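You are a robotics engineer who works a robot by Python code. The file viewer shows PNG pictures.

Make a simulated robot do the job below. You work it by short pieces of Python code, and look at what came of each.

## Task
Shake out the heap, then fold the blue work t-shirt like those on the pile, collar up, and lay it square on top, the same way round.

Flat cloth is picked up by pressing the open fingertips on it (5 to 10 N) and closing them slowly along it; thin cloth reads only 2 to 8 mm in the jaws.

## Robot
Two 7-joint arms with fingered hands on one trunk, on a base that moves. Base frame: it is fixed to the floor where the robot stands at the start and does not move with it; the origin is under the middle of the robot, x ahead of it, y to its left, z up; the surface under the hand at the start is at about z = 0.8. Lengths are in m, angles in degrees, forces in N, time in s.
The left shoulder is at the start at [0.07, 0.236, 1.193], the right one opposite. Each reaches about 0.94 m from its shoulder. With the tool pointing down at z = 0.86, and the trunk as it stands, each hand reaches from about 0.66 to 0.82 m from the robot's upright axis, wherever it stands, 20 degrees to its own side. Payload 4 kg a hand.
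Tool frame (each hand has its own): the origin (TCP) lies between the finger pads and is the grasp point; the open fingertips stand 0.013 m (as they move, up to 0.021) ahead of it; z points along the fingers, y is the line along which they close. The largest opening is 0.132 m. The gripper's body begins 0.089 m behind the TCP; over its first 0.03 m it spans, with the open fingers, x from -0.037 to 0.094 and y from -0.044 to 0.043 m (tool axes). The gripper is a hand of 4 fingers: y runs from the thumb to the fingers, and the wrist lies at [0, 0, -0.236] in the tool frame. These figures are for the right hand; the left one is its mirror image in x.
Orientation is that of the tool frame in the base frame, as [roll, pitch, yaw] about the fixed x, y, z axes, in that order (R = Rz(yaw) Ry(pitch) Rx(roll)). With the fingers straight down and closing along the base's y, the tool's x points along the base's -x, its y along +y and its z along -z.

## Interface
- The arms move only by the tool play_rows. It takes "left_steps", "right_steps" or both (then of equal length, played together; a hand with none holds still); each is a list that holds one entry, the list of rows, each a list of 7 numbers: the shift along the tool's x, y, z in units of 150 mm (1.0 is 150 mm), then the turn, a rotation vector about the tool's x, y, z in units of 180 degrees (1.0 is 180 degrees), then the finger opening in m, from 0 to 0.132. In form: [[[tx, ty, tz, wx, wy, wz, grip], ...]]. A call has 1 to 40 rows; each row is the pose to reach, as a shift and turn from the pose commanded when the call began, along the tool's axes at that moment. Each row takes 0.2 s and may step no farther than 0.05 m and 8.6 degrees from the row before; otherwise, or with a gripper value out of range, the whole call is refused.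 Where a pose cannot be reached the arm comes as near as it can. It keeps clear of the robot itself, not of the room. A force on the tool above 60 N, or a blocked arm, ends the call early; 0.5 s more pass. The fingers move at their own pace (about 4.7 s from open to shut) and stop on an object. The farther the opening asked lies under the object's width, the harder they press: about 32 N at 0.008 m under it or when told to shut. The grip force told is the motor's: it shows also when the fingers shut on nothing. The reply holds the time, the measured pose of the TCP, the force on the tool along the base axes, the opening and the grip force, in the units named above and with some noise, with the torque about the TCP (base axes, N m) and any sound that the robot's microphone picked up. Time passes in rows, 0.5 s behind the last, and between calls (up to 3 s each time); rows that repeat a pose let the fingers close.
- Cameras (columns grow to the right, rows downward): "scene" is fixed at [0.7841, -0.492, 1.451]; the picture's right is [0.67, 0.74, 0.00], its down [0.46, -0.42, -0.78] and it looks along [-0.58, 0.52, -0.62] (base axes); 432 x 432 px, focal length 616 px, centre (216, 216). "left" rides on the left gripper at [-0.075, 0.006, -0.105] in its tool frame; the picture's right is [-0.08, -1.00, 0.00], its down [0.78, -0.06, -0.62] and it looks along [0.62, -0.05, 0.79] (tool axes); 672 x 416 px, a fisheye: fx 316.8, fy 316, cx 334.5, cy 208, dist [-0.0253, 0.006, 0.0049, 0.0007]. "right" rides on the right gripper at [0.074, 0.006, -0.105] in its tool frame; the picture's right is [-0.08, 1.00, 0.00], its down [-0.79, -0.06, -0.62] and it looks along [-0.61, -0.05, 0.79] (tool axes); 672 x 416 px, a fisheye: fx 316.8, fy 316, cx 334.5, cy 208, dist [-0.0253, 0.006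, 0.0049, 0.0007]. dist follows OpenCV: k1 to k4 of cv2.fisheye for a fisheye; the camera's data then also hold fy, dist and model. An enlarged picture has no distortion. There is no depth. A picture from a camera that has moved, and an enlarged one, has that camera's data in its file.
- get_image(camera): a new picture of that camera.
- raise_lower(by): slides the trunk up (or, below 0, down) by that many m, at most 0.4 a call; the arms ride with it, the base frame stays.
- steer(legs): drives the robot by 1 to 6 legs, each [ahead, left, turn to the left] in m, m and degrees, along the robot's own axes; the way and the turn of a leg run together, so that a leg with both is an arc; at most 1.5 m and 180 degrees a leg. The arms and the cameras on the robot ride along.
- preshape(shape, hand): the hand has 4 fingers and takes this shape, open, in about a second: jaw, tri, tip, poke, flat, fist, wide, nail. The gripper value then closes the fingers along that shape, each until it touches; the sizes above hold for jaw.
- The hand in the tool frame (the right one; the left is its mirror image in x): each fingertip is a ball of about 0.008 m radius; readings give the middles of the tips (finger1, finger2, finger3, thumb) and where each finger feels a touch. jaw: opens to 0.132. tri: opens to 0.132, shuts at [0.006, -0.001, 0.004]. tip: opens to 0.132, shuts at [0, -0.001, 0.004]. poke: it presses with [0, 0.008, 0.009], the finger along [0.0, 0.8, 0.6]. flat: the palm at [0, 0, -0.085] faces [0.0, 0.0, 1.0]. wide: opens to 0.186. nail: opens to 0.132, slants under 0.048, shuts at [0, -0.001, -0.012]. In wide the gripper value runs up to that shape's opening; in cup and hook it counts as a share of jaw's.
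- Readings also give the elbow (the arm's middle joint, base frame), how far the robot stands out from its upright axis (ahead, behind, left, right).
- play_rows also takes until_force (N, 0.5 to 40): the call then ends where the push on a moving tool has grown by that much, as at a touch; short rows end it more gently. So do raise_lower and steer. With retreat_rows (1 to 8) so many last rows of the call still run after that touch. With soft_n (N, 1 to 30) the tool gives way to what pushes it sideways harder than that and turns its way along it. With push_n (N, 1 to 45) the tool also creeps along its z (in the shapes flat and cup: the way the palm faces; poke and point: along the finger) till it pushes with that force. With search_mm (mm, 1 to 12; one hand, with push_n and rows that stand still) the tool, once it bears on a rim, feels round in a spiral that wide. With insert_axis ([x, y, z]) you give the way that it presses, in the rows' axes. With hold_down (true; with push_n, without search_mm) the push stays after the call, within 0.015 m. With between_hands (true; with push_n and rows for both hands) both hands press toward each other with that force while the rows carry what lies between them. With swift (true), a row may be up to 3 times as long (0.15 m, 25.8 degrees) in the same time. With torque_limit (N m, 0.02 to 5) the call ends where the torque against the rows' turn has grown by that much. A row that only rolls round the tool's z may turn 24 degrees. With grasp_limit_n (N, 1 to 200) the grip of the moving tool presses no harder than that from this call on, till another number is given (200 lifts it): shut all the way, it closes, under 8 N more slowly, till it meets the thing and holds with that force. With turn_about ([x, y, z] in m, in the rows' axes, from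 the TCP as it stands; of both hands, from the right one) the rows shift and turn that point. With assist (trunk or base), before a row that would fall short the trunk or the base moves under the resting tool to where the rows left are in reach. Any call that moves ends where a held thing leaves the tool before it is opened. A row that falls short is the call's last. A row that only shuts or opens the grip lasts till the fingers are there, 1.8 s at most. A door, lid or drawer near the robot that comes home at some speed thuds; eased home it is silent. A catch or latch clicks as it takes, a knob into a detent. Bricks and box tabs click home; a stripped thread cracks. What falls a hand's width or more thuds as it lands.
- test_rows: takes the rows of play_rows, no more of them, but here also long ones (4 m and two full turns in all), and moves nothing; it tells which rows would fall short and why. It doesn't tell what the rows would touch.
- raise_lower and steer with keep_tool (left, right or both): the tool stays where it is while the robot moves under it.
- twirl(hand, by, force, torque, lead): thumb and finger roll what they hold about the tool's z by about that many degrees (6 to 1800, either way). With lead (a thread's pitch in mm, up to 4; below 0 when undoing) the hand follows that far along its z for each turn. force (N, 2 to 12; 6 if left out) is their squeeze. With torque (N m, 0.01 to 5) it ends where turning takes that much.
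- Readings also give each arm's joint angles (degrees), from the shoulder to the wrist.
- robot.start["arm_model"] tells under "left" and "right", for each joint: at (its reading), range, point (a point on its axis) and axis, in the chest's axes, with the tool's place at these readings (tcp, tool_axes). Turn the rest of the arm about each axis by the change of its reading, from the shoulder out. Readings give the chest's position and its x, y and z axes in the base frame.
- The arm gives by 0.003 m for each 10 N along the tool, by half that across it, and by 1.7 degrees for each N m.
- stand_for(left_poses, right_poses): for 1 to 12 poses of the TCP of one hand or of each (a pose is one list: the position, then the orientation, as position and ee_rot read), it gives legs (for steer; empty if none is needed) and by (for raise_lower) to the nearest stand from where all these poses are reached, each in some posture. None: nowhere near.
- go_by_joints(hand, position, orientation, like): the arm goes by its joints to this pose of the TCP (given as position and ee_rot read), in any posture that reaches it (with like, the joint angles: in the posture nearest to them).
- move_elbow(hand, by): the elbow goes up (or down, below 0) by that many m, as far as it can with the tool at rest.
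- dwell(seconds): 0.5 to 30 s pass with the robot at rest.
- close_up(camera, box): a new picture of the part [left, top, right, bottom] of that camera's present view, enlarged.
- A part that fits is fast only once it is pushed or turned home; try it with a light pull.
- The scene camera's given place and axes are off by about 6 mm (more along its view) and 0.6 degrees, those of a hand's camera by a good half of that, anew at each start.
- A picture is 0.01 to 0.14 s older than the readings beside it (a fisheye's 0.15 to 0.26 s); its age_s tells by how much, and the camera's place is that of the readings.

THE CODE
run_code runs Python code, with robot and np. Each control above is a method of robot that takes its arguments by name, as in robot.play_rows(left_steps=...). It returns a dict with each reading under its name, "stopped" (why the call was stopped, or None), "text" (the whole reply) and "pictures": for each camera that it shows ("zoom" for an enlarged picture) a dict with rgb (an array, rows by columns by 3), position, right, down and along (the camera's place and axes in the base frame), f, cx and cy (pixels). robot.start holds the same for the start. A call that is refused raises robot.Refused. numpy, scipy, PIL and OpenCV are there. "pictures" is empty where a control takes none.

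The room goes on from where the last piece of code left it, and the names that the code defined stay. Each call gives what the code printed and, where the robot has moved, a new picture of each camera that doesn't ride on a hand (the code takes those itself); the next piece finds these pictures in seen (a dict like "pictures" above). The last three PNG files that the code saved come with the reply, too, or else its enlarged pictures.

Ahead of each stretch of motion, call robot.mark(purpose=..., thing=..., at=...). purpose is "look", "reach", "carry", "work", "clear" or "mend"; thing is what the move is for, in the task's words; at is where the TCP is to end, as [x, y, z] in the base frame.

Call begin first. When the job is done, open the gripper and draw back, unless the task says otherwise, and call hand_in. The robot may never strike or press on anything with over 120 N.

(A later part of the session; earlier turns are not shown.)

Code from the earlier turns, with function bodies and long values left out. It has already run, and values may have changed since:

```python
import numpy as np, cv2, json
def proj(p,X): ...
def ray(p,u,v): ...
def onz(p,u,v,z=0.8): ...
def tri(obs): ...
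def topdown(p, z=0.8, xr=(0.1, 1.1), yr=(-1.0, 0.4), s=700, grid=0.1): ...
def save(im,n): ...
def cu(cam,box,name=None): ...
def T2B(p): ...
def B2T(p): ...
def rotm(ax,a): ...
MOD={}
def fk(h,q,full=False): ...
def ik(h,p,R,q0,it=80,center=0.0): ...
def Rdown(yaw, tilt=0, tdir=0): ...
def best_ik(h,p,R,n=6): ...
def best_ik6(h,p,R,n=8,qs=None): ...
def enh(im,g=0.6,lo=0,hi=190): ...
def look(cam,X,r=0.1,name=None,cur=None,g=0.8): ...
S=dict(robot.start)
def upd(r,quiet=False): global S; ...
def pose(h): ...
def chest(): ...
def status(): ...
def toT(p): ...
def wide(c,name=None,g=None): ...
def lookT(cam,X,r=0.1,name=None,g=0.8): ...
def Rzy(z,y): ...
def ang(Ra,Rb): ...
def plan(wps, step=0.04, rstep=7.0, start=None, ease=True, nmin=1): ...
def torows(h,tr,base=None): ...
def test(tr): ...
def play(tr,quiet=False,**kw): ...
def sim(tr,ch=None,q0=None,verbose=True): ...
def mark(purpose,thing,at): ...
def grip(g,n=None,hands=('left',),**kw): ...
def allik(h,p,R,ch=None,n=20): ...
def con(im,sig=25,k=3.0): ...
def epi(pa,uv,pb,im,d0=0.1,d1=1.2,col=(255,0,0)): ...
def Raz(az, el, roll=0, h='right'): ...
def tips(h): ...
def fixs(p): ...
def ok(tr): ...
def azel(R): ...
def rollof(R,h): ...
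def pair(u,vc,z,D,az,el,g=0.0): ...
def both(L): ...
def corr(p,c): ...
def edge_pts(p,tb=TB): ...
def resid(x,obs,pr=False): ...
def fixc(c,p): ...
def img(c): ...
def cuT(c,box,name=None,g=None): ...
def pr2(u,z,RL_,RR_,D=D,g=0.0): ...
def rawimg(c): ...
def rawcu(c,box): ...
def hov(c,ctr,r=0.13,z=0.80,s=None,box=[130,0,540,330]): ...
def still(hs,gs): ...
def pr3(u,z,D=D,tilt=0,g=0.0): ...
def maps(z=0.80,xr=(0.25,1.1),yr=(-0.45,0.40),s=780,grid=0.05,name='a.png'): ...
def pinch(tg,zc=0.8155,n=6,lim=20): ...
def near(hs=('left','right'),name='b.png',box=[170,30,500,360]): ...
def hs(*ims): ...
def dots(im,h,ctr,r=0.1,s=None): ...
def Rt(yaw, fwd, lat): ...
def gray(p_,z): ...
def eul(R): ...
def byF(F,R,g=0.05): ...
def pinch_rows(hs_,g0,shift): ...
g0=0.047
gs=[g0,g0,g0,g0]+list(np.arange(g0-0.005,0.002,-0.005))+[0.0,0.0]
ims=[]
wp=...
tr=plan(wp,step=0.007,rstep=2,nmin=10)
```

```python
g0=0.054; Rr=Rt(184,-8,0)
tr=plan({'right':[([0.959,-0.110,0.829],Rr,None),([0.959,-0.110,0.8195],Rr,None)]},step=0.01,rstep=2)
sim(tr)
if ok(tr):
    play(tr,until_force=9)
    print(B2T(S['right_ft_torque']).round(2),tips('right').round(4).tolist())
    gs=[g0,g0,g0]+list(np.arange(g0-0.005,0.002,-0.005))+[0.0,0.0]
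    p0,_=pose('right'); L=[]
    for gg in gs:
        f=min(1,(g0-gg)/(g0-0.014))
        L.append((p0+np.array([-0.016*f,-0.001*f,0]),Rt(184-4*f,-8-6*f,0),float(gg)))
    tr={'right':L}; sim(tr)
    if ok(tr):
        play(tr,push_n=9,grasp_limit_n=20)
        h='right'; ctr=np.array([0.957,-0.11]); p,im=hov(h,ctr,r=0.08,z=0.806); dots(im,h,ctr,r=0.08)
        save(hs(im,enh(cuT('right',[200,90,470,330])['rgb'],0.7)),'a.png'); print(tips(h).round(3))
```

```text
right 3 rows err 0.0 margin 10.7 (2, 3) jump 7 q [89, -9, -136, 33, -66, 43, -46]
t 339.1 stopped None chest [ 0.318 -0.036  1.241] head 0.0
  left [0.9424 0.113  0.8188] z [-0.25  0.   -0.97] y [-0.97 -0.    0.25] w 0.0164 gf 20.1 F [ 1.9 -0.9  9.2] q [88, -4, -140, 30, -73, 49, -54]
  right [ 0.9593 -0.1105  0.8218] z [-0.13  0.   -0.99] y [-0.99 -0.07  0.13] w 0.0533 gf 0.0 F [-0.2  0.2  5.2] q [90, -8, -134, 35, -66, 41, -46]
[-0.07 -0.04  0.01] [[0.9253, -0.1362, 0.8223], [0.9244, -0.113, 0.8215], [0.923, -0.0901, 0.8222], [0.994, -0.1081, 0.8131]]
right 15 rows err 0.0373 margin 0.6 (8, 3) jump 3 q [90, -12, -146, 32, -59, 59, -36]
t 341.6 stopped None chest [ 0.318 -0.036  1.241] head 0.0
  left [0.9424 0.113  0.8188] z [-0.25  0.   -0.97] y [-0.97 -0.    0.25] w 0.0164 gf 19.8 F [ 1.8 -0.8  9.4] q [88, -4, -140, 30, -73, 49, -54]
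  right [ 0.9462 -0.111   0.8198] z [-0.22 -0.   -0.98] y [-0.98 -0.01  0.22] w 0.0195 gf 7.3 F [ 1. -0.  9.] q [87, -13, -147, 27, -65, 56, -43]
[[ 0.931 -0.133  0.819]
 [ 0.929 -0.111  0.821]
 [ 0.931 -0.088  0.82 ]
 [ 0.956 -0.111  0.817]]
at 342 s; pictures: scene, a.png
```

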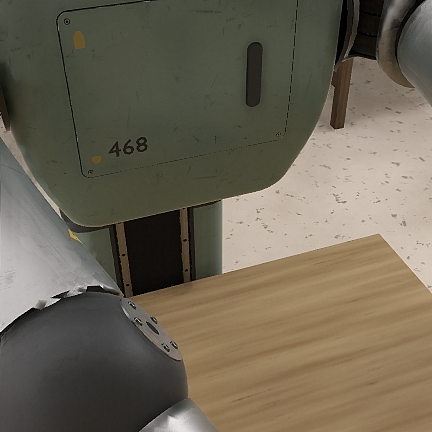

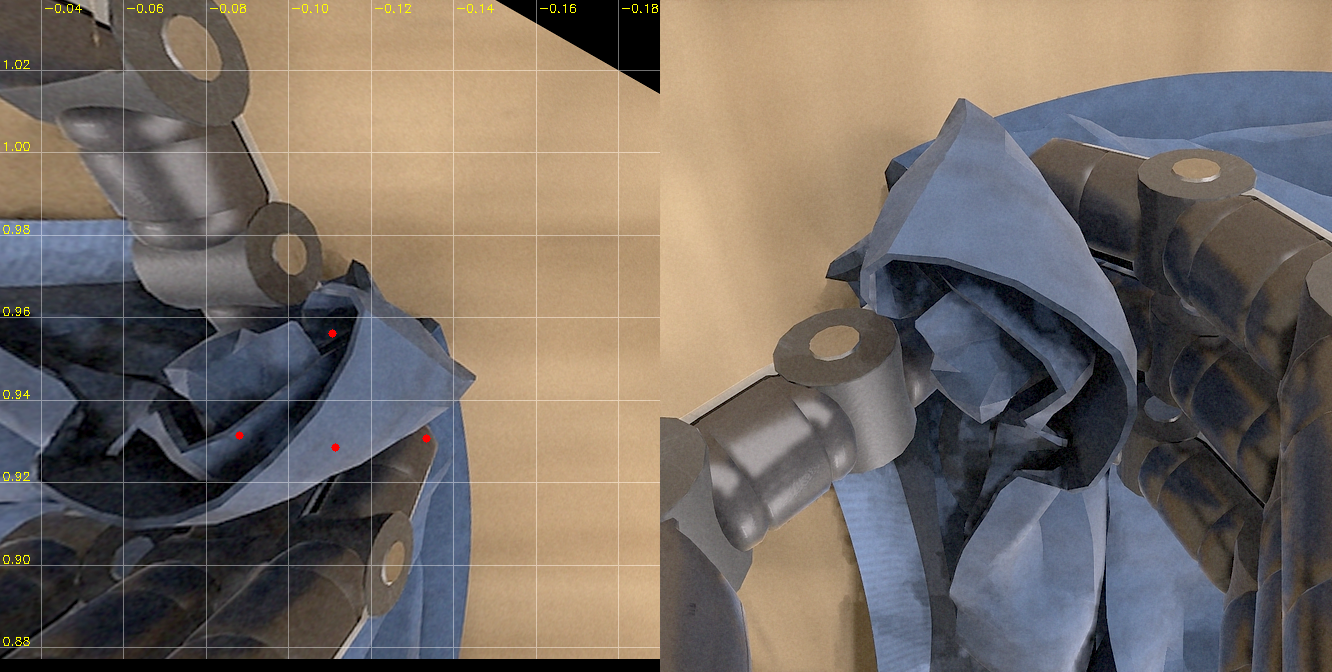

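```python
print([l for l in S['text'].split('\n') if not any(k in l for k in ('fingertips','joint angles','chest','elbow','ee_rot','position'))])
play(still(('right',),[0.0,0.0]),grasp_limit_n=20)
print(S['left_fingertips'],S['right_fingertips'])
```

```text
['time_s: 341.6', 'left_ft_force: [1.4, -1.4, 9.4]', 'left_ft_torque: [0.12, 0.02, -0.04]', 'left_width: 0.0164', 'left_grip_force: 19.8', 'left_shape: jaw', 'right_ft_force: [0.9, -0.4, 9.0]', 'right_ft_torque: [-0.07, 0.09, 0.02]', 'right_width: 0.0195', 'right_grip_force: 7.3', 'right_shape: jaw', 'right hand out of reach, approached as far as the arm can: row 10 (row 10: joint 3 at its end (1 is at the shoulder); short by 0.002 m and 1.0 degrees)', "right joints allow a turn about the tool's z of: [0.0, 0.0]", 'trunk travel left (down, up): [-0.719, 0.221]', 'robot x, y, heading: [0.2816, -0.1471, -21.3]', 'stands out: [0.75, 0.29, 0.3, 0.3]']
t 342.6 stopped None chest [ 0.318 -0.036  1.241] head 0.0
  left [0.9423 0.113  0.8188] z [-0.25  0.   -0.97] y [-0.97 -0.    0.25] w 0.0164 gf 20.1 F [ 2.1 -0.9  9.5] q [88, -4, -140, 30, -73, 49, -54]
  right [ 0.9465 -0.1106  0.8203] z [-0.22 -0.   -0.98] y [-0.98 -0.01  0.22] w 0.0159 gf 19.4 F [0.9 0.1 9.3] q [89, -12, -147, 30, -62, 56, -40]
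[[-0.0232, 0.0117, 0.0045], [-0.0002, 0.0169, 0.0053], [0.0231, 0.0134, 0.0041], [0.0003, -0.0102, -0.0003]] [[0.0228, 0.0127, 0.004], [0.0006, 0.0183, 0.0045], [-0.0233, 0.011, 0.0033], [0.0, -0.0103, 0.001]]
at 343 s; pictures: scene
```

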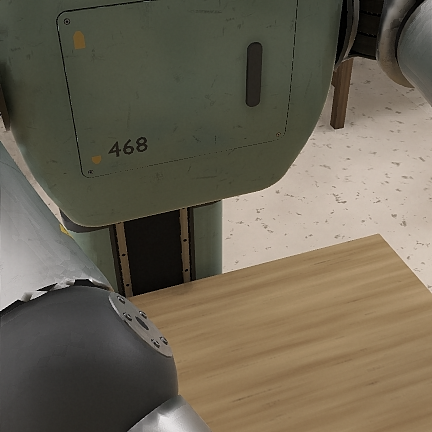

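```python
def chpose(u,v,hd,z):
    a=np.radians(hd); return np.array([u,v,z]),np.array([[np.cos(a),-np.sin(a),0],[np.sin(a),np.cos(a),0],[0,0,1]])
def laypath(uc=0.45,hw=0.112,tilt=25):
    pts=[(-0.685,1.17,0),(-0.675,1.125,0),(-0.60,1.075,8),(-0.51,0.99,16),(-0.42,0.89,tilt),(-0.33,0.885,5),(-0.33,0.97,0)]
    return {h:[(np.array([uc+s*hw,v,z]),Rdown(90,t,-90)) for v,z,t in pts] for h,s in (('left',1),('right',-1))}
def evalst(ch,LP,q0):
    cp,cR=ch; worst=999; qs={}
    for h,L in LP.items():
        q=q0[h].copy(); lim=MOD[h]['lim']; qs[h]=[]
        for k,(p,R) in enumerate(L):
            q,ep,er=ik(h,cR.T@(p-cp),cR.T@R,q,it=50 if k==0 else 25)
            m=np.degrees(np.minimum(q-lim[:,0],lim[:,1]-q)); m[3]=min(m[3],np.degrees(q[3])-25)
            worst=min(worst,m.min()-ep*2000-er*3); qs[h].append(np.degrees(q).round().astype(int).tolist())
    return worst,qs
q0={'left':np.radians([110,20,-110,90,-65,10,-70]),'right':np.radians([110,25,-115,110,-65,10,40])}
import time; t0=time.time(); res=[]
LP=laypath()
for hd in (-20,-35,-50):
  for ub in (-0.05,0.03,0.1):
    for vb in (-0.15,-0.25,-0.35,-0.45):
      for zc in (1.40,):
        w,qs=evalst(chpose(ub,vb,hd,zc),LP,q0); res.append((round(w,1),hd,ub,vb,zc))
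res.sort(reverse=True); print(res[:14],time.time()-t0)
```

```text
[(np.float64(-23.1), -35, 0.1, -0.25, 1.4), (np.float64(-59.8), -20, 0.1, -0.35, 1.4), (np.float64(-126.0), -20, 0.03, -0.35, 1.4), (np.float64(-129.3), -50, 0.1, -0.25, 1.4), (np.float64(-187.4), -35, 0.03, -0.25, 1.4), (np.float64(-191.5), -50, 0.03, -0.25, 1.4), (np.float64(-197.7), -35, 0.1, -0.35, 1.4), (np.float64(-214.0), -50, 0.1, -0.15, 1.4), (np.float64(-237.7), -35, 0.03, -0.35, 1.4), (np.float64(-272.3), -20, 0.1, -0.45, 1.4), (np.float64(-296.0), -35, 0.1, -0.15, 1.4), (np.float64(-298.1), -20, 0.03, -0.45, 1.4), (np.float64(-301.6), -20, -0.05, -0.35, 1.4), (np.float64(-320.6), -20, -0.05, -0.25, 1.4)] 1.6604413986206055
at 343 s; pictures: none, as the robot has not moved
```

```python
res=[]; t0=time.time()
for tilt in (10,25):
 LP=laypath(tilt=tilt)
 for hd in (-15,-25,-35,-45):
  for ub in (0.1,0.14,0.18,0.22):
    for vb in (-0.2,-0.25,-0.3,-0.35,-0.4):
      for zc in (1.26,1.34,1.42):
        w,qs=evalst(chpose(ub,vb,hd,zc),LP,q0); res.append((round(float(w),1),tilt,hd,ub,vb,zc))
res.sort(reverse=True); print(res[:24],time.time()-t0)
for r_ in res[:2]:
    w,qs=evalst(chpose(r_[3],r_[4],r_[2],r_[5]),laypath(tilt=r_[1]),q0); print(r_); print(np.array(qs['left'])); print(np.array(qs['right']))
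```

```text
[(6.5, 10, -45, 0.18, -0.2, 1.42), (6.2, 10, -45, 0.14, -0.2, 1.42), (5.5, 10, -45, 0.22, -0.2, 1.42), (4.4, 10, -45, 0.18, -0.25, 1.42), (4.1, 10, -45, 0.18, -0.2, 1.34), (4.1, 10, -45, 0.14, -0.2, 1.34), (4.1, 10, -45, 0.14, -0.25, 1.42), (3.8, 10, -45, 0.1, -0.2, 1.42), (3.2, 10, -45, 0.1, -0.25, 1.42), (2.1, 10, -35, 0.1, -0.3, 1.42), (2.0, 10, -35, 0.14, -0.3, 1.42), (1.1, 10, -45, 0.18, -0.2, 1.26), (1.0, 25, -45, 0.1, -0.2, 1.42), (1.0, 10, -25, 0.1, -0.35, 1.42), (1.0, 10, -45, 0.22, -0.25, 1.42), (0.9, 25, -45, 0.14, -0.2, 1.42), (0.8, 10, -35, 0.14, -0.25, 1.42), (0.5, 25, -45, 0.18, -0.2, 1.42), (-4.9, 25, -45, 0.22, -0.2, 1.42), (-7.2, 25, -45, 0.18, -0.2, 1.34), (-7.3, 10, -45, 0.14, -0.25, 1.34), (-7.6, 25, -45, 0.14, -0.2, 1.34), (-8.4, 10, -35, 0.18, -0.25, 1.42), (-9.8, 10, -45, 0.18, -0.25, 1.34)] 25.815738916397095
(6.5, 10, -45, 0.18, -0.2, 1.42)
[[ 111  -17 -127   50  -69   43  -67]
 [ 105  -13 -122   53  -70   33  -68]
 [ 100   10 -110   88  -65    6  -56]
 [  82   29 -104  108  -61  -20  -61]
 [  65   37 -100  107  -60  -30  -72]
 [  61   46 -100  116  -64  -33  -72]
 [  84   41 -112  125  -71  -18  -54]]
[[ 122   46 -119  120  -75   16   26]
 [ 114   46 -118  121  -73    9   28]
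 [ 109   32 -120  132  -71   -5   51]
 [  98    3 -127  130  -72  -19   79]
 [  76   -2 -126  116  -74  -30   76]
 [  70  -11 -124  113  -75  -30   82]
 [  86   -9 -118  127  -69  -19   89]]
(6.2, 10, -45, 0.14, -0.2, 1.42)
[[ 110  -17 -133   44  -67   48  -72]
 [ 104  -13 -126   46  -70   37  -73]
 [  99   12 -111   84  -65    7  -63]
 [  82   33 -103  104  -60  -17  -68]
 [  65   40  -99  104  -59  -26  -79]
 [  61   49  -97  112  -63  -29  -79]
 [  83   46 -110  121  -71  -16  -62]]
[[ 120   39 -118  114  -73   18   27]
 [ 113   39 -118  115  -71   11   28]
 [ 109   27 -119  125  -70   -3   50]
 [  98    1 -125  123  -71  -15   74]
 [  77   -4 -123  110  -73  -27   71]
 [  71  -12 -121  106  -75  -27   76]
 [  87  -10 -116  120  -69  -15   83]]
at 343 s; pictures: none, as the robot has not moved
```

```python
def laypath(uc=0.45,hw=0.112,t0=20,t1=10):
    pts=[(-0.685,1.17,t0),(-0.675,1.125,t0),(-0.60,1.075,t0),(-0.51,0.99,(t0+t1)/2),(-0.42,0.89,t1),(-0.33,0.885,0),(-0.33,0.97,0)]
    return {h:[(np.array([uc+s*hw,v,z]),Rdown(90,t,-90)) for v,z,t in pts] for h,s in (('left',1),('right',-1))}
def colu(ub,hd):
    a=np.radians(hd); return max(ub+x*np.cos(a)-y*np.sin(a) for x in (-0.07,-0.24) for y in (-0.115,0.115))
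res=[]; t0=time.time()
for tl in ((20,10),(25,20)):
 LP=laypath(t0=tl[0],t1=tl[1])
 for hd in (-35,-45,-55,-65):
  for ub in (0.06,0.11,0.16,0.21):
    if colu(ub,hd)>0.255: continue
    for vb in (-0.05,-0.1,-0.15,-0.2,-0.25):
      for zc in (1.36,1.44):
        w,qs=evalst(chpose(ub,vb,hd,zc),LP,q0); res.append((round(float(w),1),tl,hd,ub,vb,zc))
res.sort(reverse=True); print(res[:24],time.time()-t0)
for r_ in res[:2]:
    w,qs=evalst(chpose(r_[3],r_[4],r_[2],r_[5]),laypath(t0=r_[1][0],t1=r_[1][1]),q0); print(r_); print(np.array(qs['left'])); print(np.array(qs['right']))
```

```text
[(12.8, (20, 10), -65, 0.16, -0.05, 1.44), (12.1, (20, 10), -65, 0.16, -0.1, 1.44), (12.0, (20, 10), -55, 0.11, -0.1, 1.44), (12.0, (20, 10), -65, 0.11, -0.05, 1.44), (11.7, (20, 10), -55, 0.06, -0.1, 1.44), (11.4, (20, 10), -55, 0.16, -0.1, 1.44), (11.4, (20, 10), -65, 0.16, -0.05, 1.36), (11.2, (20, 10), -55, 0.16, -0.15, 1.44), (11.1, (20, 10), -65, 0.11, -0.1, 1.44), (10.9, (20, 10), -55, 0.16, -0.15, 1.36), (10.8, (20, 10), -45, 0.06, -0.15, 1.44), (10.8, (20, 10), -55, 0.11, -0.15, 1.44), (10.7, (20, 10), -55, 0.06, -0.1, 1.36), (10.6, (20, 10), -55, 0.11, -0.1, 1.36), (10.4, (20, 10), -45, 0.11, -0.2, 1.44), (10.3, (25, 20), -65, 0.16, -0.05, 1.36), (10.3, (20, 10), -65, 0.11, -0.05, 1.36), (10.2, (20, 10), -45, 0.06, -0.2, 1.44), (10.2, (20, 10), -55, 0.11, -0.15, 1.36), (10.1, (20, 10), -45, 0.06, -0.2, 1.36), (10.0, (20, 10), -35, 0.06, -0.25, 1.44), (9.9, (25, 20), -55, 0.11, -0.05, 1.36), (9.9, (20, 10), -45, 0.11, -0.2, 1.36), (9.9, (20, 10), -55, 0.16, -0.1, 1.36)] 11.089732646942139
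(12.8, (20, 10), -65, 0.16, -0.05, 1.44)
[[  99   15 -104   57  -65    7  -70]
 [  93   17 -101   60  -64    1  -71]
 [  87   30  -98   81  -62   -9  -65]
 [  77   38  -97   91  -61  -17  -65]
 [  61   43  -93   93  -57  -25  -72]
 [  62   47  -97  100  -65  -23  -66]
 [  78   50 -105  112  -70  -16  -55]]
[[ 110   13 -117   83  -71    2    4]
 [ 104   13 -116   84  -71   -4    5]
 [ 100   11 -117   95  -71  -11   18]
 [  90    7 -117   97  -70  -17   26]
 [  71    4 -113   91  -70  -29   24]
 [  67    2 -111   95  -70  -24   28]
 [  84   -1 -115  107  -68  -12   42]]
(12.1, (20, 10), -65, 0.16, -0.1, 1.44)
[[ 101   24 -105   75  -65    3  -62]
 [  95   26 -102   77  -63   -3  -64]
 [  88   37  -99   94  -62  -13  -61]
 [  76   45  -97  102  -61  -21  -63]
 [  58   50  -93  102  -56  -29  -72]
 [  57   54  -94  108  -65  -28  -66]
 [  75   57 -103  120  -71  -20  -54]]
[[ 113   12 -119   93  -70    2   14]
 [ 107   12 -118   93  -70   -4   16]
 [ 103    7 -119  102  -71  -10   29]
 [  91    2 -119  103  -70  -17   36]
 [  71   -1 -116   95  -72  -29   33]
 [  66   -3 -114   97  -71  -26   36]
 [  84   -7 -115  110  -69  -14   50]]
at 343 s; pictures: none, as the robot has not moved
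```

```python
wp={h:[([0.938,v,0.84],Rt(180,-10,0),0.0),([0.905,v,0.91],Rt(180,-8,0),0.0)] for h,v in (('left',0.113),('right',-0.111))}
tr=plan(wp,step=0.018,rstep=3)
sim(tr)
if ok(tr):
    mark('carry','folded blue work t-shirt to the pile',[0.562,-0.42,0.89])
    play(tr)
    print(S['left_fingertips'],S['right_fingertips'])
    near(box=[170,60,500,380],name='b.png')
    W={c:wide(c) for c in ('left','right')}
    save(np.hstack([enh(W[c]['rgb'],0.75) for c in W]),'a.png')
```

```text
left 7 rows err 0.0001 margin 10.3 (1, 5) jump 12 q [104, 17, -122, 73, -72, 27, -35]
right 7 rows err 0.0001 margin 4.5 (0, 3) jump 13 q [103, 6, -121, 67, -71, 30, -30]
t 344.7 stopped None chest [ 0.319 -0.036  1.241] head 0.0
  left [0.9039 0.1129 0.9063] z [-0.15  0.   -0.99] y [-0.99  0.    0.15] w 0.0156 gf 19.9 F [-0.2 -0.8  0.3] q [103, 17, -120, 73, -74, 26, -36]
  right [ 0.9045 -0.1112  0.905 ] z [-0.14 -0.   -0.99] y [-0.99 -0.    0.14] w 0.0104 gf 20.3 F [ 0.   0.2 -0.8] q [101, 7, -118, 66, -74, 28, -32]
[[-0.0222, 0.0113, 0.0037], [-0.0001, 0.0158, 0.0046], [0.0225, 0.0134, 0.0043], [0.0003, -0.0102, -0.0003]] [[0.023, 0.0097, 0.0042], [0.0001, 0.0156, 0.0062], [-0.0224, 0.0093, 0.004], [0.0002, -0.0091, 0.0012]]
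at 345 s; pictures: scene, b.png, a.png
```

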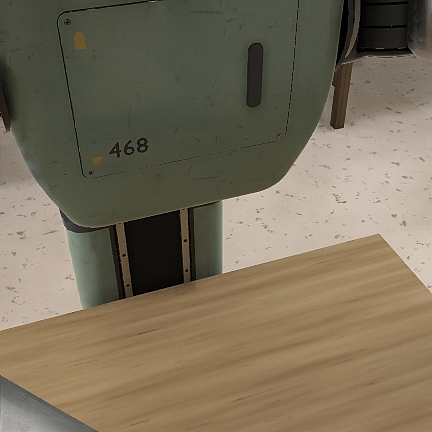

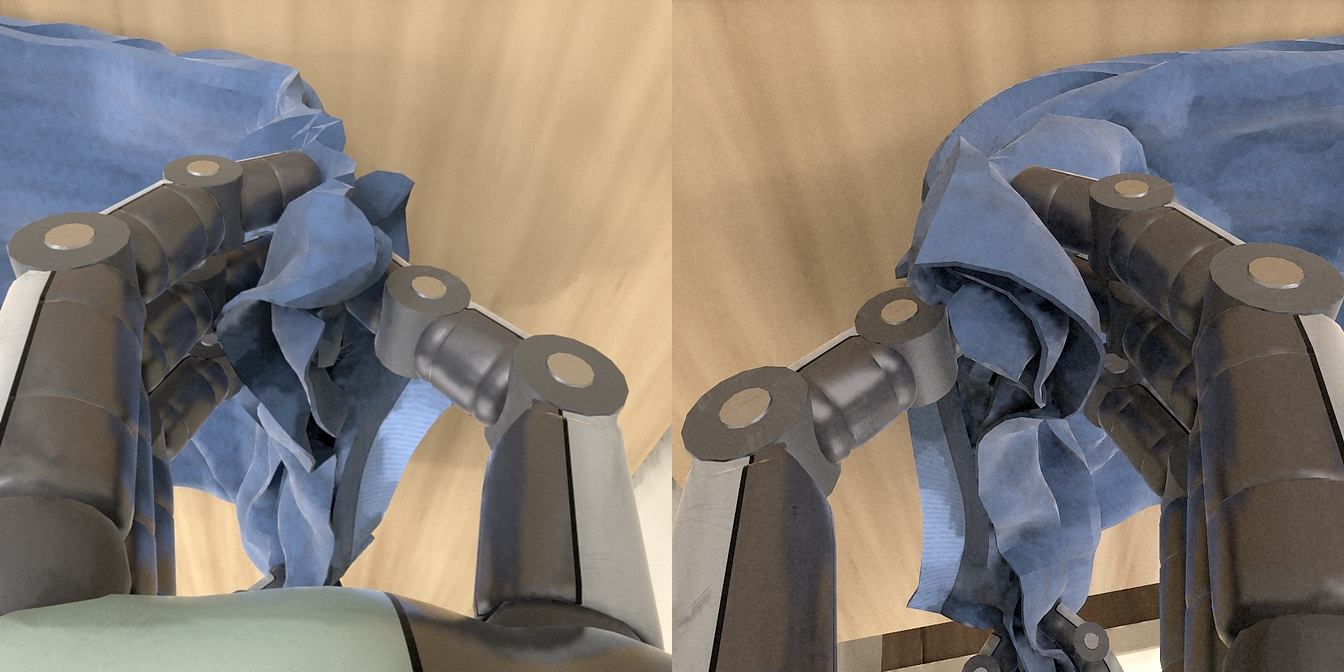

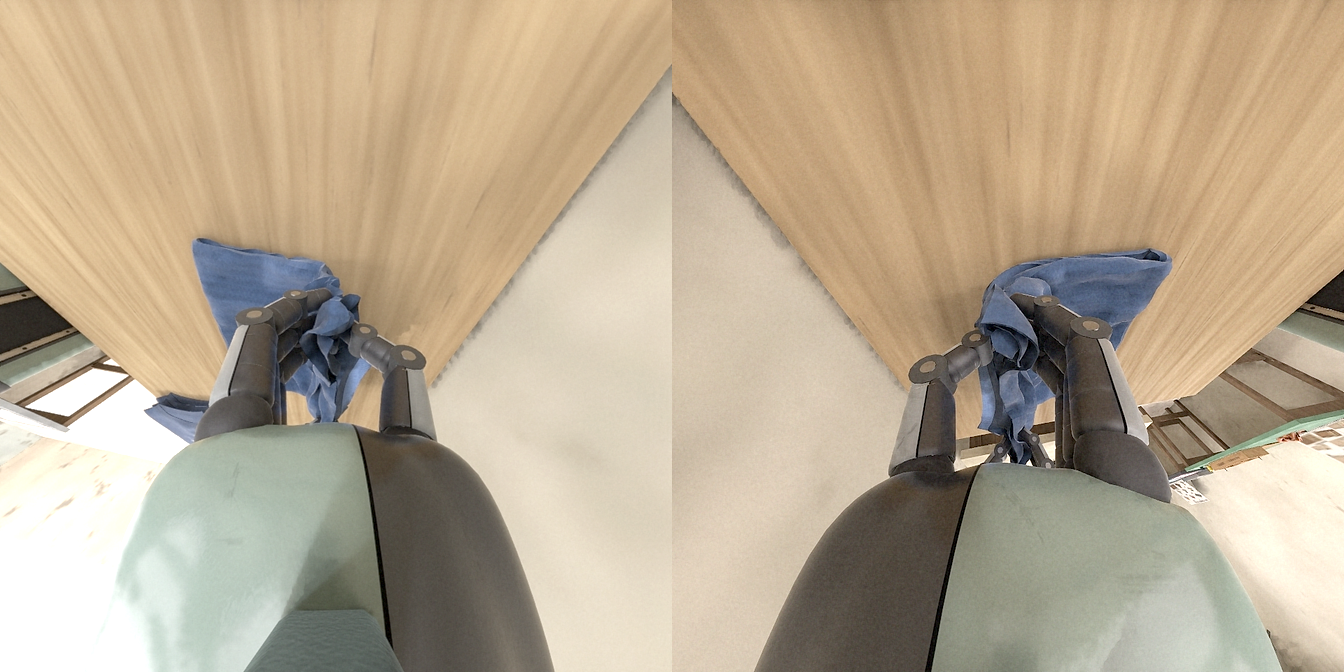

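```python
wp={h:[([0.855,v,0.975],Rt(180,-3,0),0.0),([0.80,v,1.015],Rt(180,0,0),0.0)] for h,v in (('left',0.113),('right',-0.111))}
tr=plan(wp,step=0.025,rstep=3)
sim(tr)
if ok(tr):
    play(tr)
    upd(robot.raise_lower(by=0.17))
    print(S['left_fingertips'],S['right_fingertips'])
    near(box=[170,60,500,380],name='b.png')
    W={c:wide(c) for c in ('left','right')}
    save(np.hstack([enh(W[c]['rgb'],0.75) for c in W]),'a.png')
```

```text
left 8 rows err 0.0001 margin 11.9 (0, 5) jump 6 q [123, 31, -117, 113, -71, 22, -11]
right 8 rows err 0.0001 margin 13.0 (0, 5) jump 7 q [122, 20, -115, 108, -68, 24, -4]
t 348.6 stopped None chest [ 0.319 -0.036  1.24 ] head 0.0
  left [0.8001 0.1134 1.0138] z [ 0.  0. -1.] y [-1.  0. -0.] w 0.014 gf 19.4 F [ 0.1 -0.9 -0.3] q [122, 32, -116, 113, -72, 21, -11]
  right [ 0.7994 -0.112   1.0143] z [ 0.01  0.   -1.  ] y [-1.   -0.   -0.01] w 0.0099 gf 20.5 F [-0.   0.6 -0.6] q [120, 21, -113, 109, -70, 23, -4]
t 351.4 stopped None chest [ 0.319 -0.036  1.41 ] head 0.0
  left [0.7996 0.1134 1.1824] z [ 0.  0. -1.] y [-1.  0. -0.] w 0.014 gf 20.3 F [-0.2 -0.7 -0.3] q [122, 32, -116, 114, -72, 21, -11]
  right [ 0.7998 -0.1119  1.1837] z [ 0.  0. -1.] y [-1. -0. -0.] w 0.0099 gf 20.4 F [ 0.2  0.8 -1.1] q [120, 21, -113, 108, -70, 23, -4]
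[[-0.0229, 0.0106, 0.0041], [-0.0001, 0.0158, 0.0046], [0.0237, 0.0123, 0.0038], [0.0004, -0.0102, 0.0007]] [[0.023, 0.0097, 0.0042], [0.0001, 0.0156, 0.0062], [-0.0226, 0.0082, 0.0034], [0.0001, -0.0098, 0.0018]]
at 352 s; pictures: scene, b.png, a.png
```

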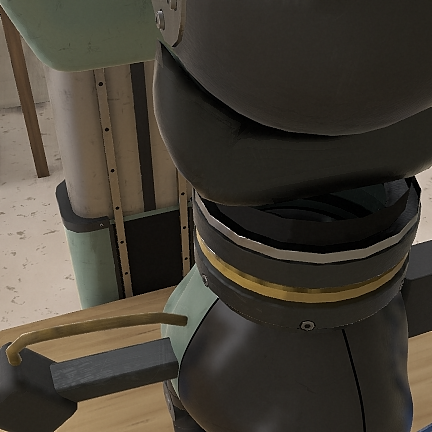

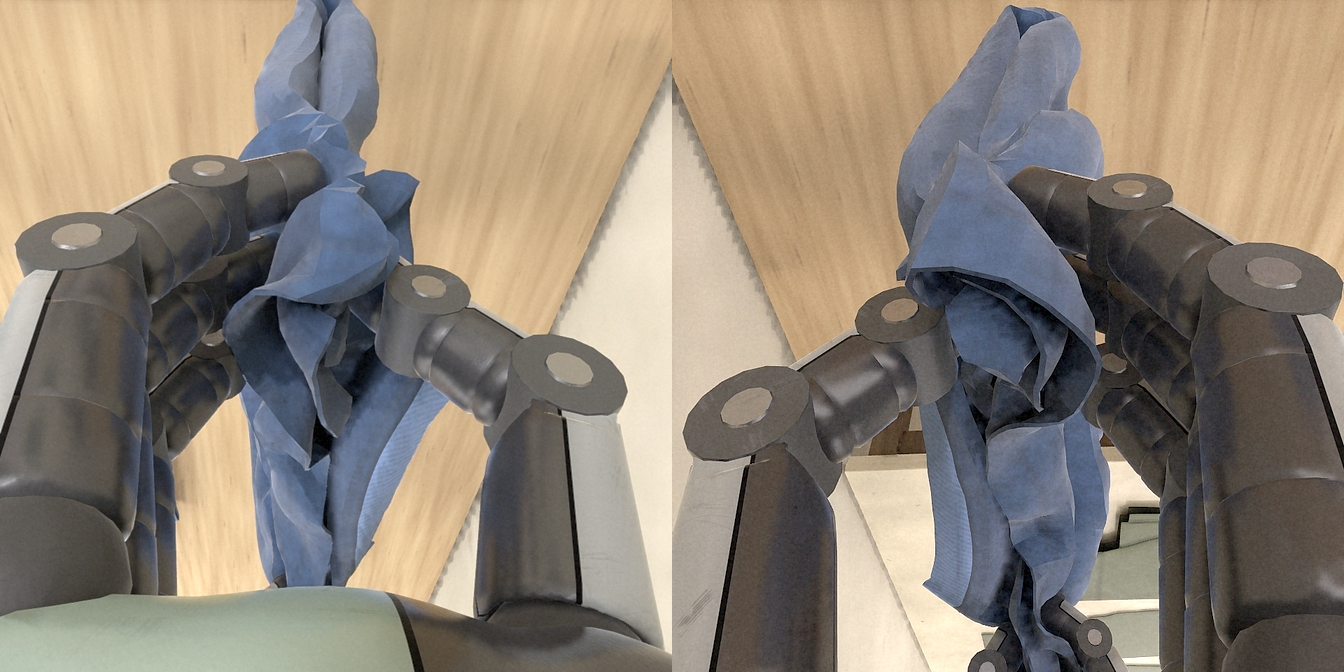

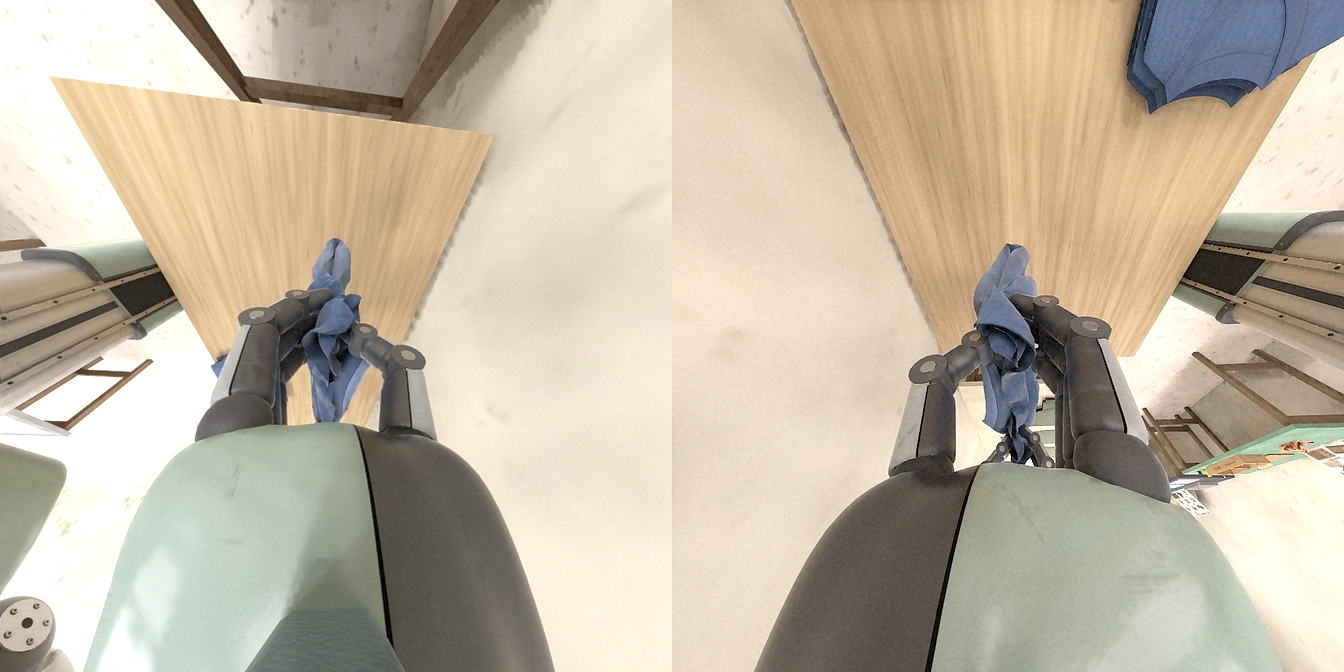

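```python
for c,(x,y) in (('left',(335,239)),('right',(1012-672,244))):
    d=ray(W[c],x,y); o=W[c]['position']; vv=0.135 if c=='left' else -0.135
    print(c,[ (o+d*(z-o[2])/d[2]).round(3).tolist() for z in (0.88,0.92)])
upd(robot.steer(legs=[[-0.15,-0.06,0],[-0.043,-0.05,-55]]))
W={c:wide(c) for c in ('left','right')}
save(np.hstack([enh(W[c]['rgb'],0.75) for c in W]),'a.png')
print(S['left_fingertips'],S['right_fingertips'])
```

```text
left [[0.795, 0.143, 0.88], [0.795, 0.147, 0.92]]
right [[0.787, -0.135, 0.88], [0.788, -0.14, 0.92]]
t 356.6 stopped None chest [ 0.111 -0.122  1.41 ] head -54.3
  left [ 0.5141 -0.4247  1.1834] z [-0. -0. -1.] y [-0.59  0.81 -0.  ] w 0.007 gf 20.2 F [-0.7 -0.5 -0.3] q [122, 32, -116, 113, -72, 21, -11]
  right [ 0.3316 -0.5559  1.184 ] z [ 0. -0. -1.] y [-0.59  0.81 -0.  ] w 0.0088 gf 20.4 F [ 0.6  0.3 -1.3] q [120, 20, -113, 108, -70, 23, -4]
[[-0.0226, 0.0046, 0.0027], [-0.0001, 0.017, 0.0057], [0.0229, 0.0097, 0.0043], [-0.0004, -0.0082, 0.001]] [[0.0232, 0.0092, 0.0039], [0.0001, 0.0156, 0.0062], [-0.0234, 0.0055, 0.0015], [0.0003, -0.0093, 0.0012]]
at 357 s; pictures: scene, a.png
```

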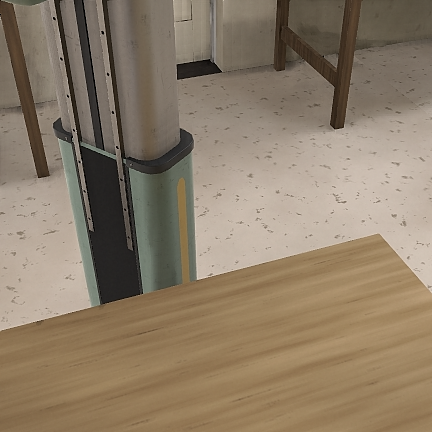

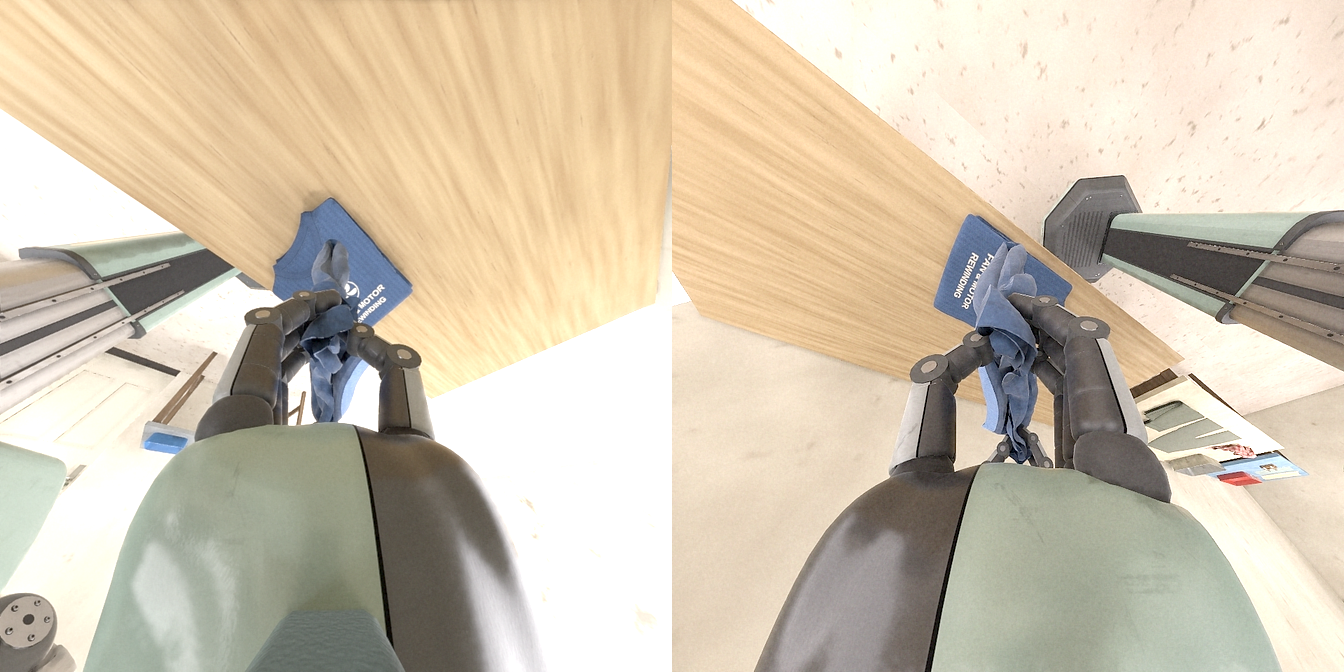

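```python
PL=cuT('left',[240,100,440,290]); PR=cuT('right',[220,110,420,300])
save(np.hstack([enh(topdown(p,z=0.853,xr=(0.25,0.65),yr=(-0.72,-0.27),s=1450,grid=0.05),0.8) for p in (PL,PR)]),'a.png')
near(box=[200,60,470,380],name='b.png')
```

```text
at 357 s; pictures: a.png, b.png
```

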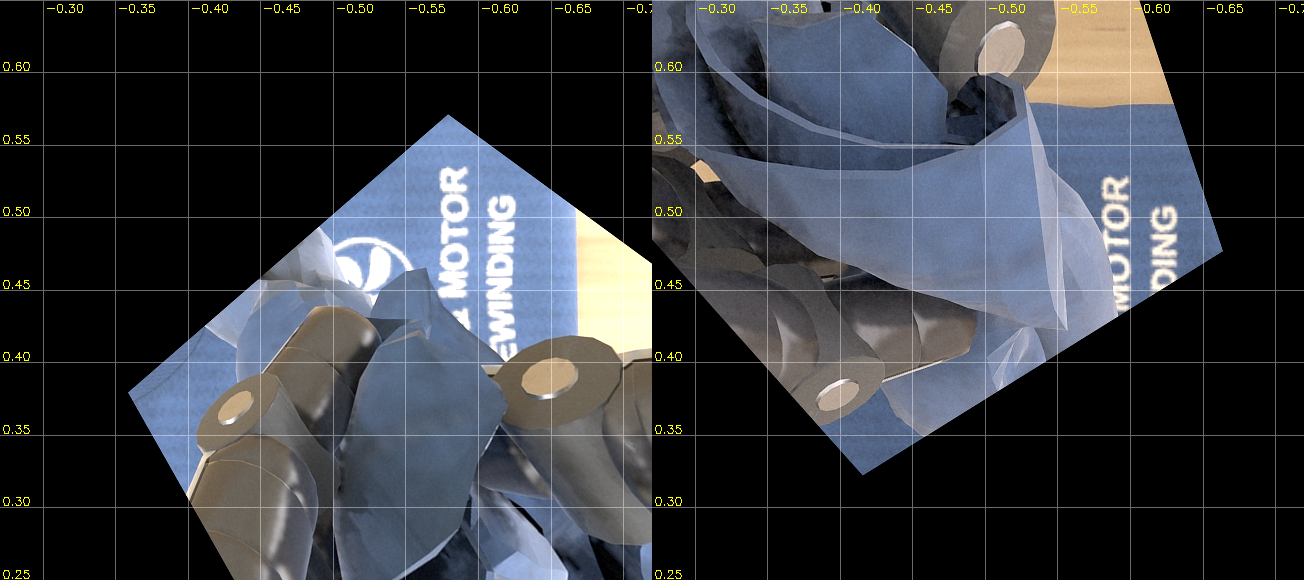

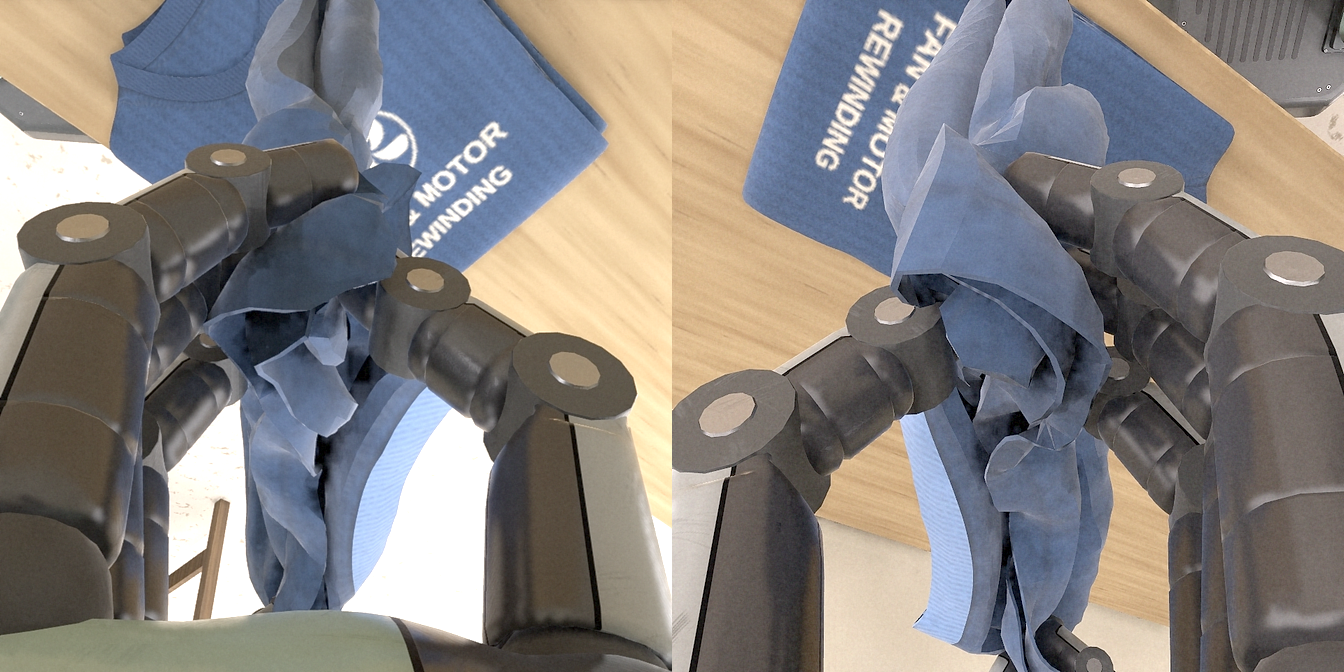

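```python
PL=cuT('left',[190,0,480,260]); PR=cuT('right',[190,0,480,260])
save(np.hstack([enh(topdown(p,z=0.853,xr=(0.25,0.65),yr=(-0.72,-0.27),s=1450,grid=0.05),0.8) for p in (PL,PR)]),'a.png')
```

```text
at 357 s; pictures: a.png
```

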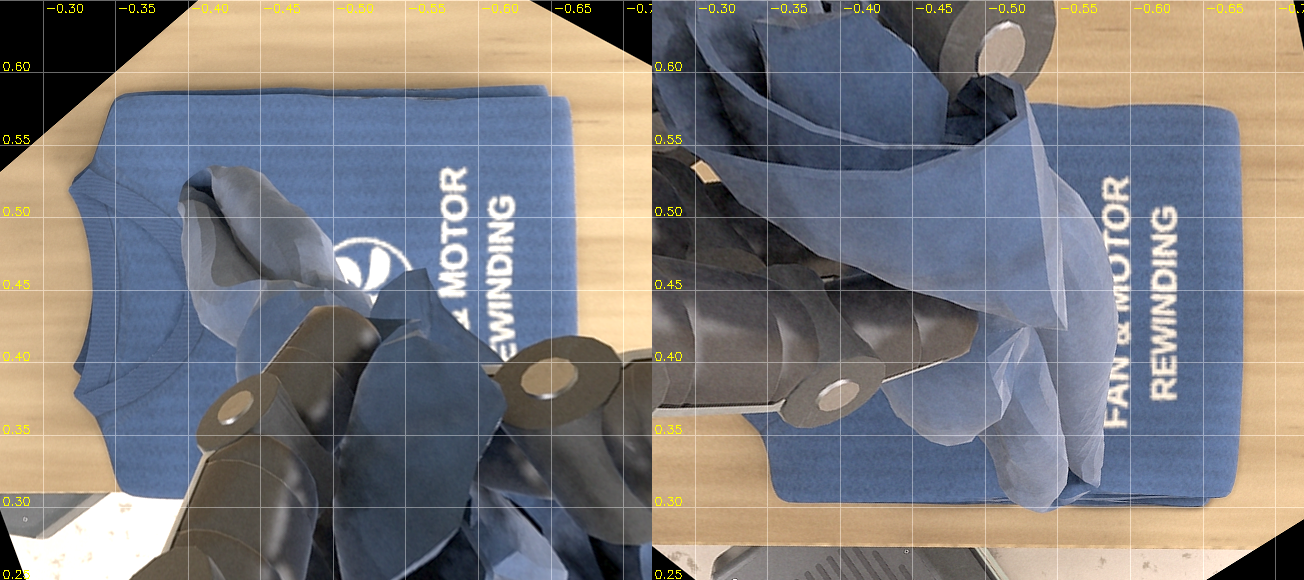

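```python
pl,Rl=pose('left'); pr,Rr_=pose('right'); m0=(pl+pr)/2; d=pl-pr; hw=np.linalg.norm(d[:2])/2; a0=np.degrees(np.arctan2(d[1],d[0])); print(m0,hw,a0)
UC=0.4445; HW=0.1125
def both(m,az,t,g=0.0,hw_=None):
    w=HW if hw_ is None else hw_
    e=np.array([np.cos(np.radians(az)),np.sin(np.radians(az)),0]); R=Rdown(az+90,t,az-90)
    return {'left':(np.array(m)+w*e,R,g),'right':(np.array(m)-w*e,R,g)}
def seq(L): return {h:[w[h] for w in L] for h in ('left','right')}
m1=np.array([UC,-0.672,1.165])
L=[both(m0+(m1-m0)*f+np.array([0,0,0.012*np.sin(np.pi*f)]),a0*(1-f),18*f) for f in (0.25,0.5,0.75,1.0)]
tr=plan(seq(L),step=0.022,rstep=4)
sim(tr)
if ok(tr):
    mark('carry','folded blue work t-shirt onto the pile',[0.557,-0.42,0.89])
    play(tr)
    print(S['left_fingertips'],S['right_fingertips'])
    PL=cuT('left',[170,0,500,290]); PR=cuT('right',[170,0,500,290])
    save(np.hstack([enh(p['rgb'],0.8) for p in (PL,PR)]),'b.png')
    save(np.hstack([enh(topdown(p,z=0.853,xr=(0.25,0.65),yr=(-0.77,-0.32),s=1450,grid=0.05),0.8) for p in (PL,PR)]),'a.png')
```

```text
[ 0.4228341  -0.49029655  1.1837    ] 0.11239360524513839 35.725710290748474
left 13 rows err 0.0 margin 13.2 (0, 5) jump 6 q [104, 12, -108, 63, -65, 13, -70]
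right 13 rows err 0.0 margin 12.1 (12, 5) jump 2 q [120, 18, -121, 101, -72, 7, 24]
t 360.5 stopped None chest [ 0.11  -0.122  1.41 ] head -54.3
  left [ 0.5563 -0.672   1.1655] z [-0.   -0.31 -0.95] y [-0.    0.95 -0.31] w 0.0057 gf 19.0 F [-0.4 -0.1 -0.1] q [112, 10, -123, 68, -52, 22, -60]
  right [ 0.3318 -0.6721  1.1649] z [ 0.   -0.31 -0.95] y [-0.    0.95 -0.31] w 0.0086 gf 20.4 F [ 1.4 -0.1 -1.4] q [120, 18, -122, 102, -71, 7, 25]
[[-0.0228, 0.0013, 0.0011], [-0.0001, 0.017, 0.0057], [0.0233, 0.0085, 0.0034], [-0.0005, -0.0068, 0.0023]] [[0.024, 0.0082, 0.003], [-0.0006, 0.015, 0.0065], [-0.0232, 0.0053, 0.0017], [0.0003, -0.0093, 0.0012]]
at 361 s; pictures: scene, b.png, a.png
```

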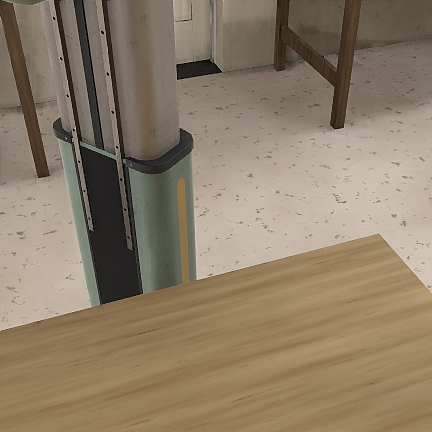

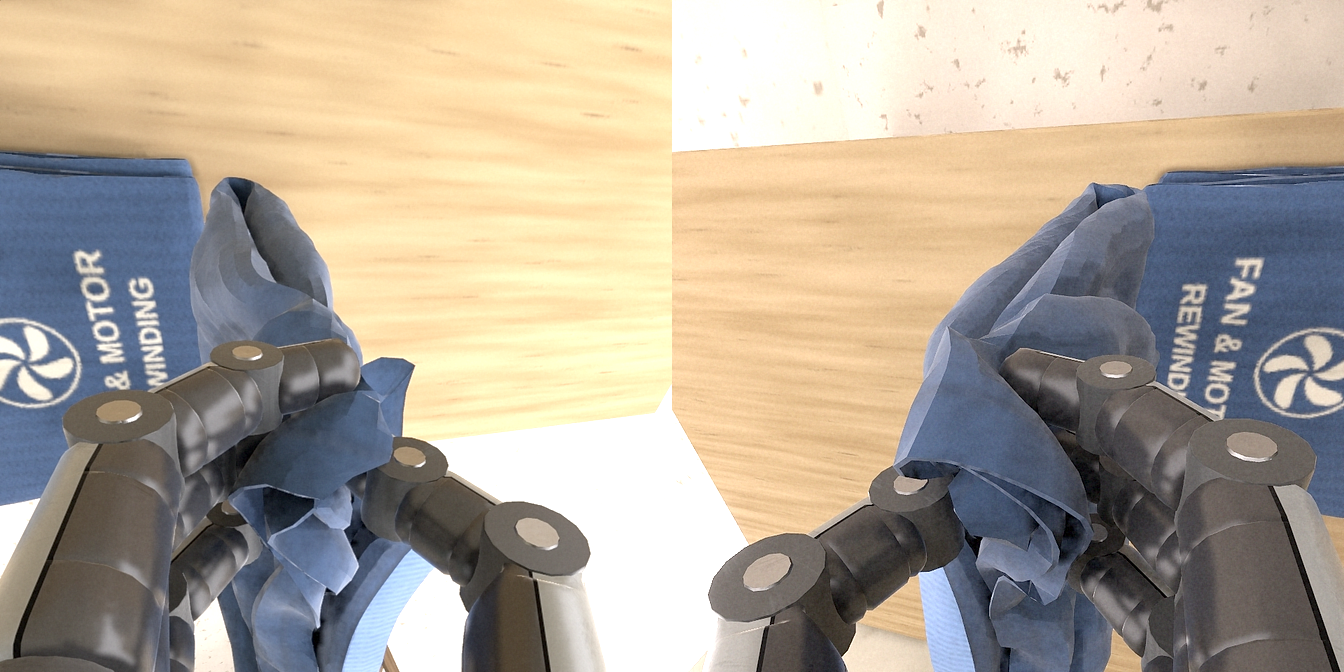

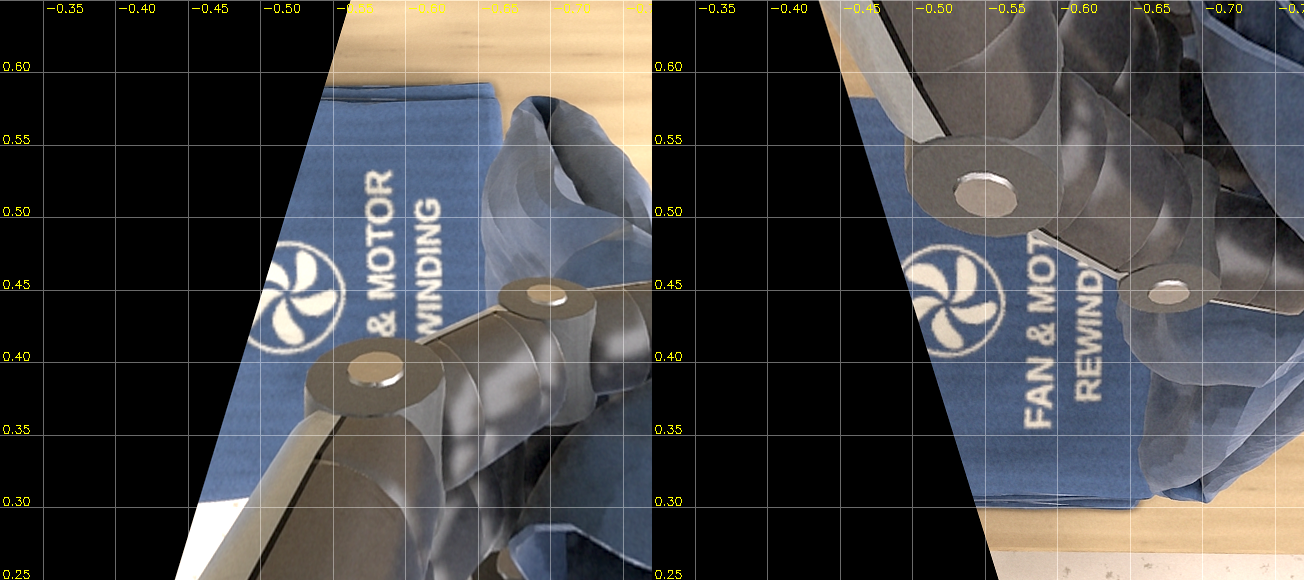

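```python
L=[both([UC,v,z],0,t) for v,z,t in ((-0.662,1.135,18),(-0.612,1.10,18),(-0.542,1.045,18),(-0.475,0.978,17))]
tr=plan(seq(L),step=0.02,rstep=4)
sim(tr)
if ok(tr):
    play(tr)
    print(S['left_fingertips'],S['right_fingertips'])
    W={c:wide(c) for c in ('left','right')}
    save(np.hstack([enh(W[c]['rgb'],0.8) for c in W]),'b.png')
    save(np.hstack([enh(topdown(W[c],z=0.86,xr=(0.25,0.65),yr=(-0.73,-0.28),s=1450,grid=0.05),0.8) for c in W]),'a.png')
```

```text
left 15 rows err 0.0 margin 19.5 (1, 5) jump 14 q [77, 43, -96, 102, -61, -19, -71]
right 15 rows err 0.0001 margin 12.6 (0, 5) jump 3 q [97, -2, -122, 110, -71, -13, 57]
t 366.0 stopped None chest [ 0.111 -0.121  1.411] head -54.3
  left [ 0.5584 -0.4746  0.9768] z [ 0.   -0.3  -0.96] y [ 0.    0.96 -0.3 ] w 0.0057 gf 19.9 F [-0.7 -0.3  0.1] q [96, 37, -124, 105, -44, -11, -63]
  right [ 0.3324 -0.4748  0.9783] z [-0.   -0.3  -0.95] y [-0.    0.95 -0.3 ] w 0.0086 gf 19.5 F [ 1.3  0.4 -0.7] q [98, -3, -124, 110, -70, -13, 58]
[[-0.0228, 0.0013, 0.0011], [-0.0001, 0.017, 0.0057], [0.0233, 0.0085, 0.0034], [-0.0005, -0.0068, 0.0023]] [[0.024, 0.0082, 0.003], [-0.0006, 0.015, 0.0065], [-0.0232, 0.0053, 0.0017], [0.0003, -0.0093, 0.0012]]
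at 366 s; pictures: scene, b.png, a.png
```

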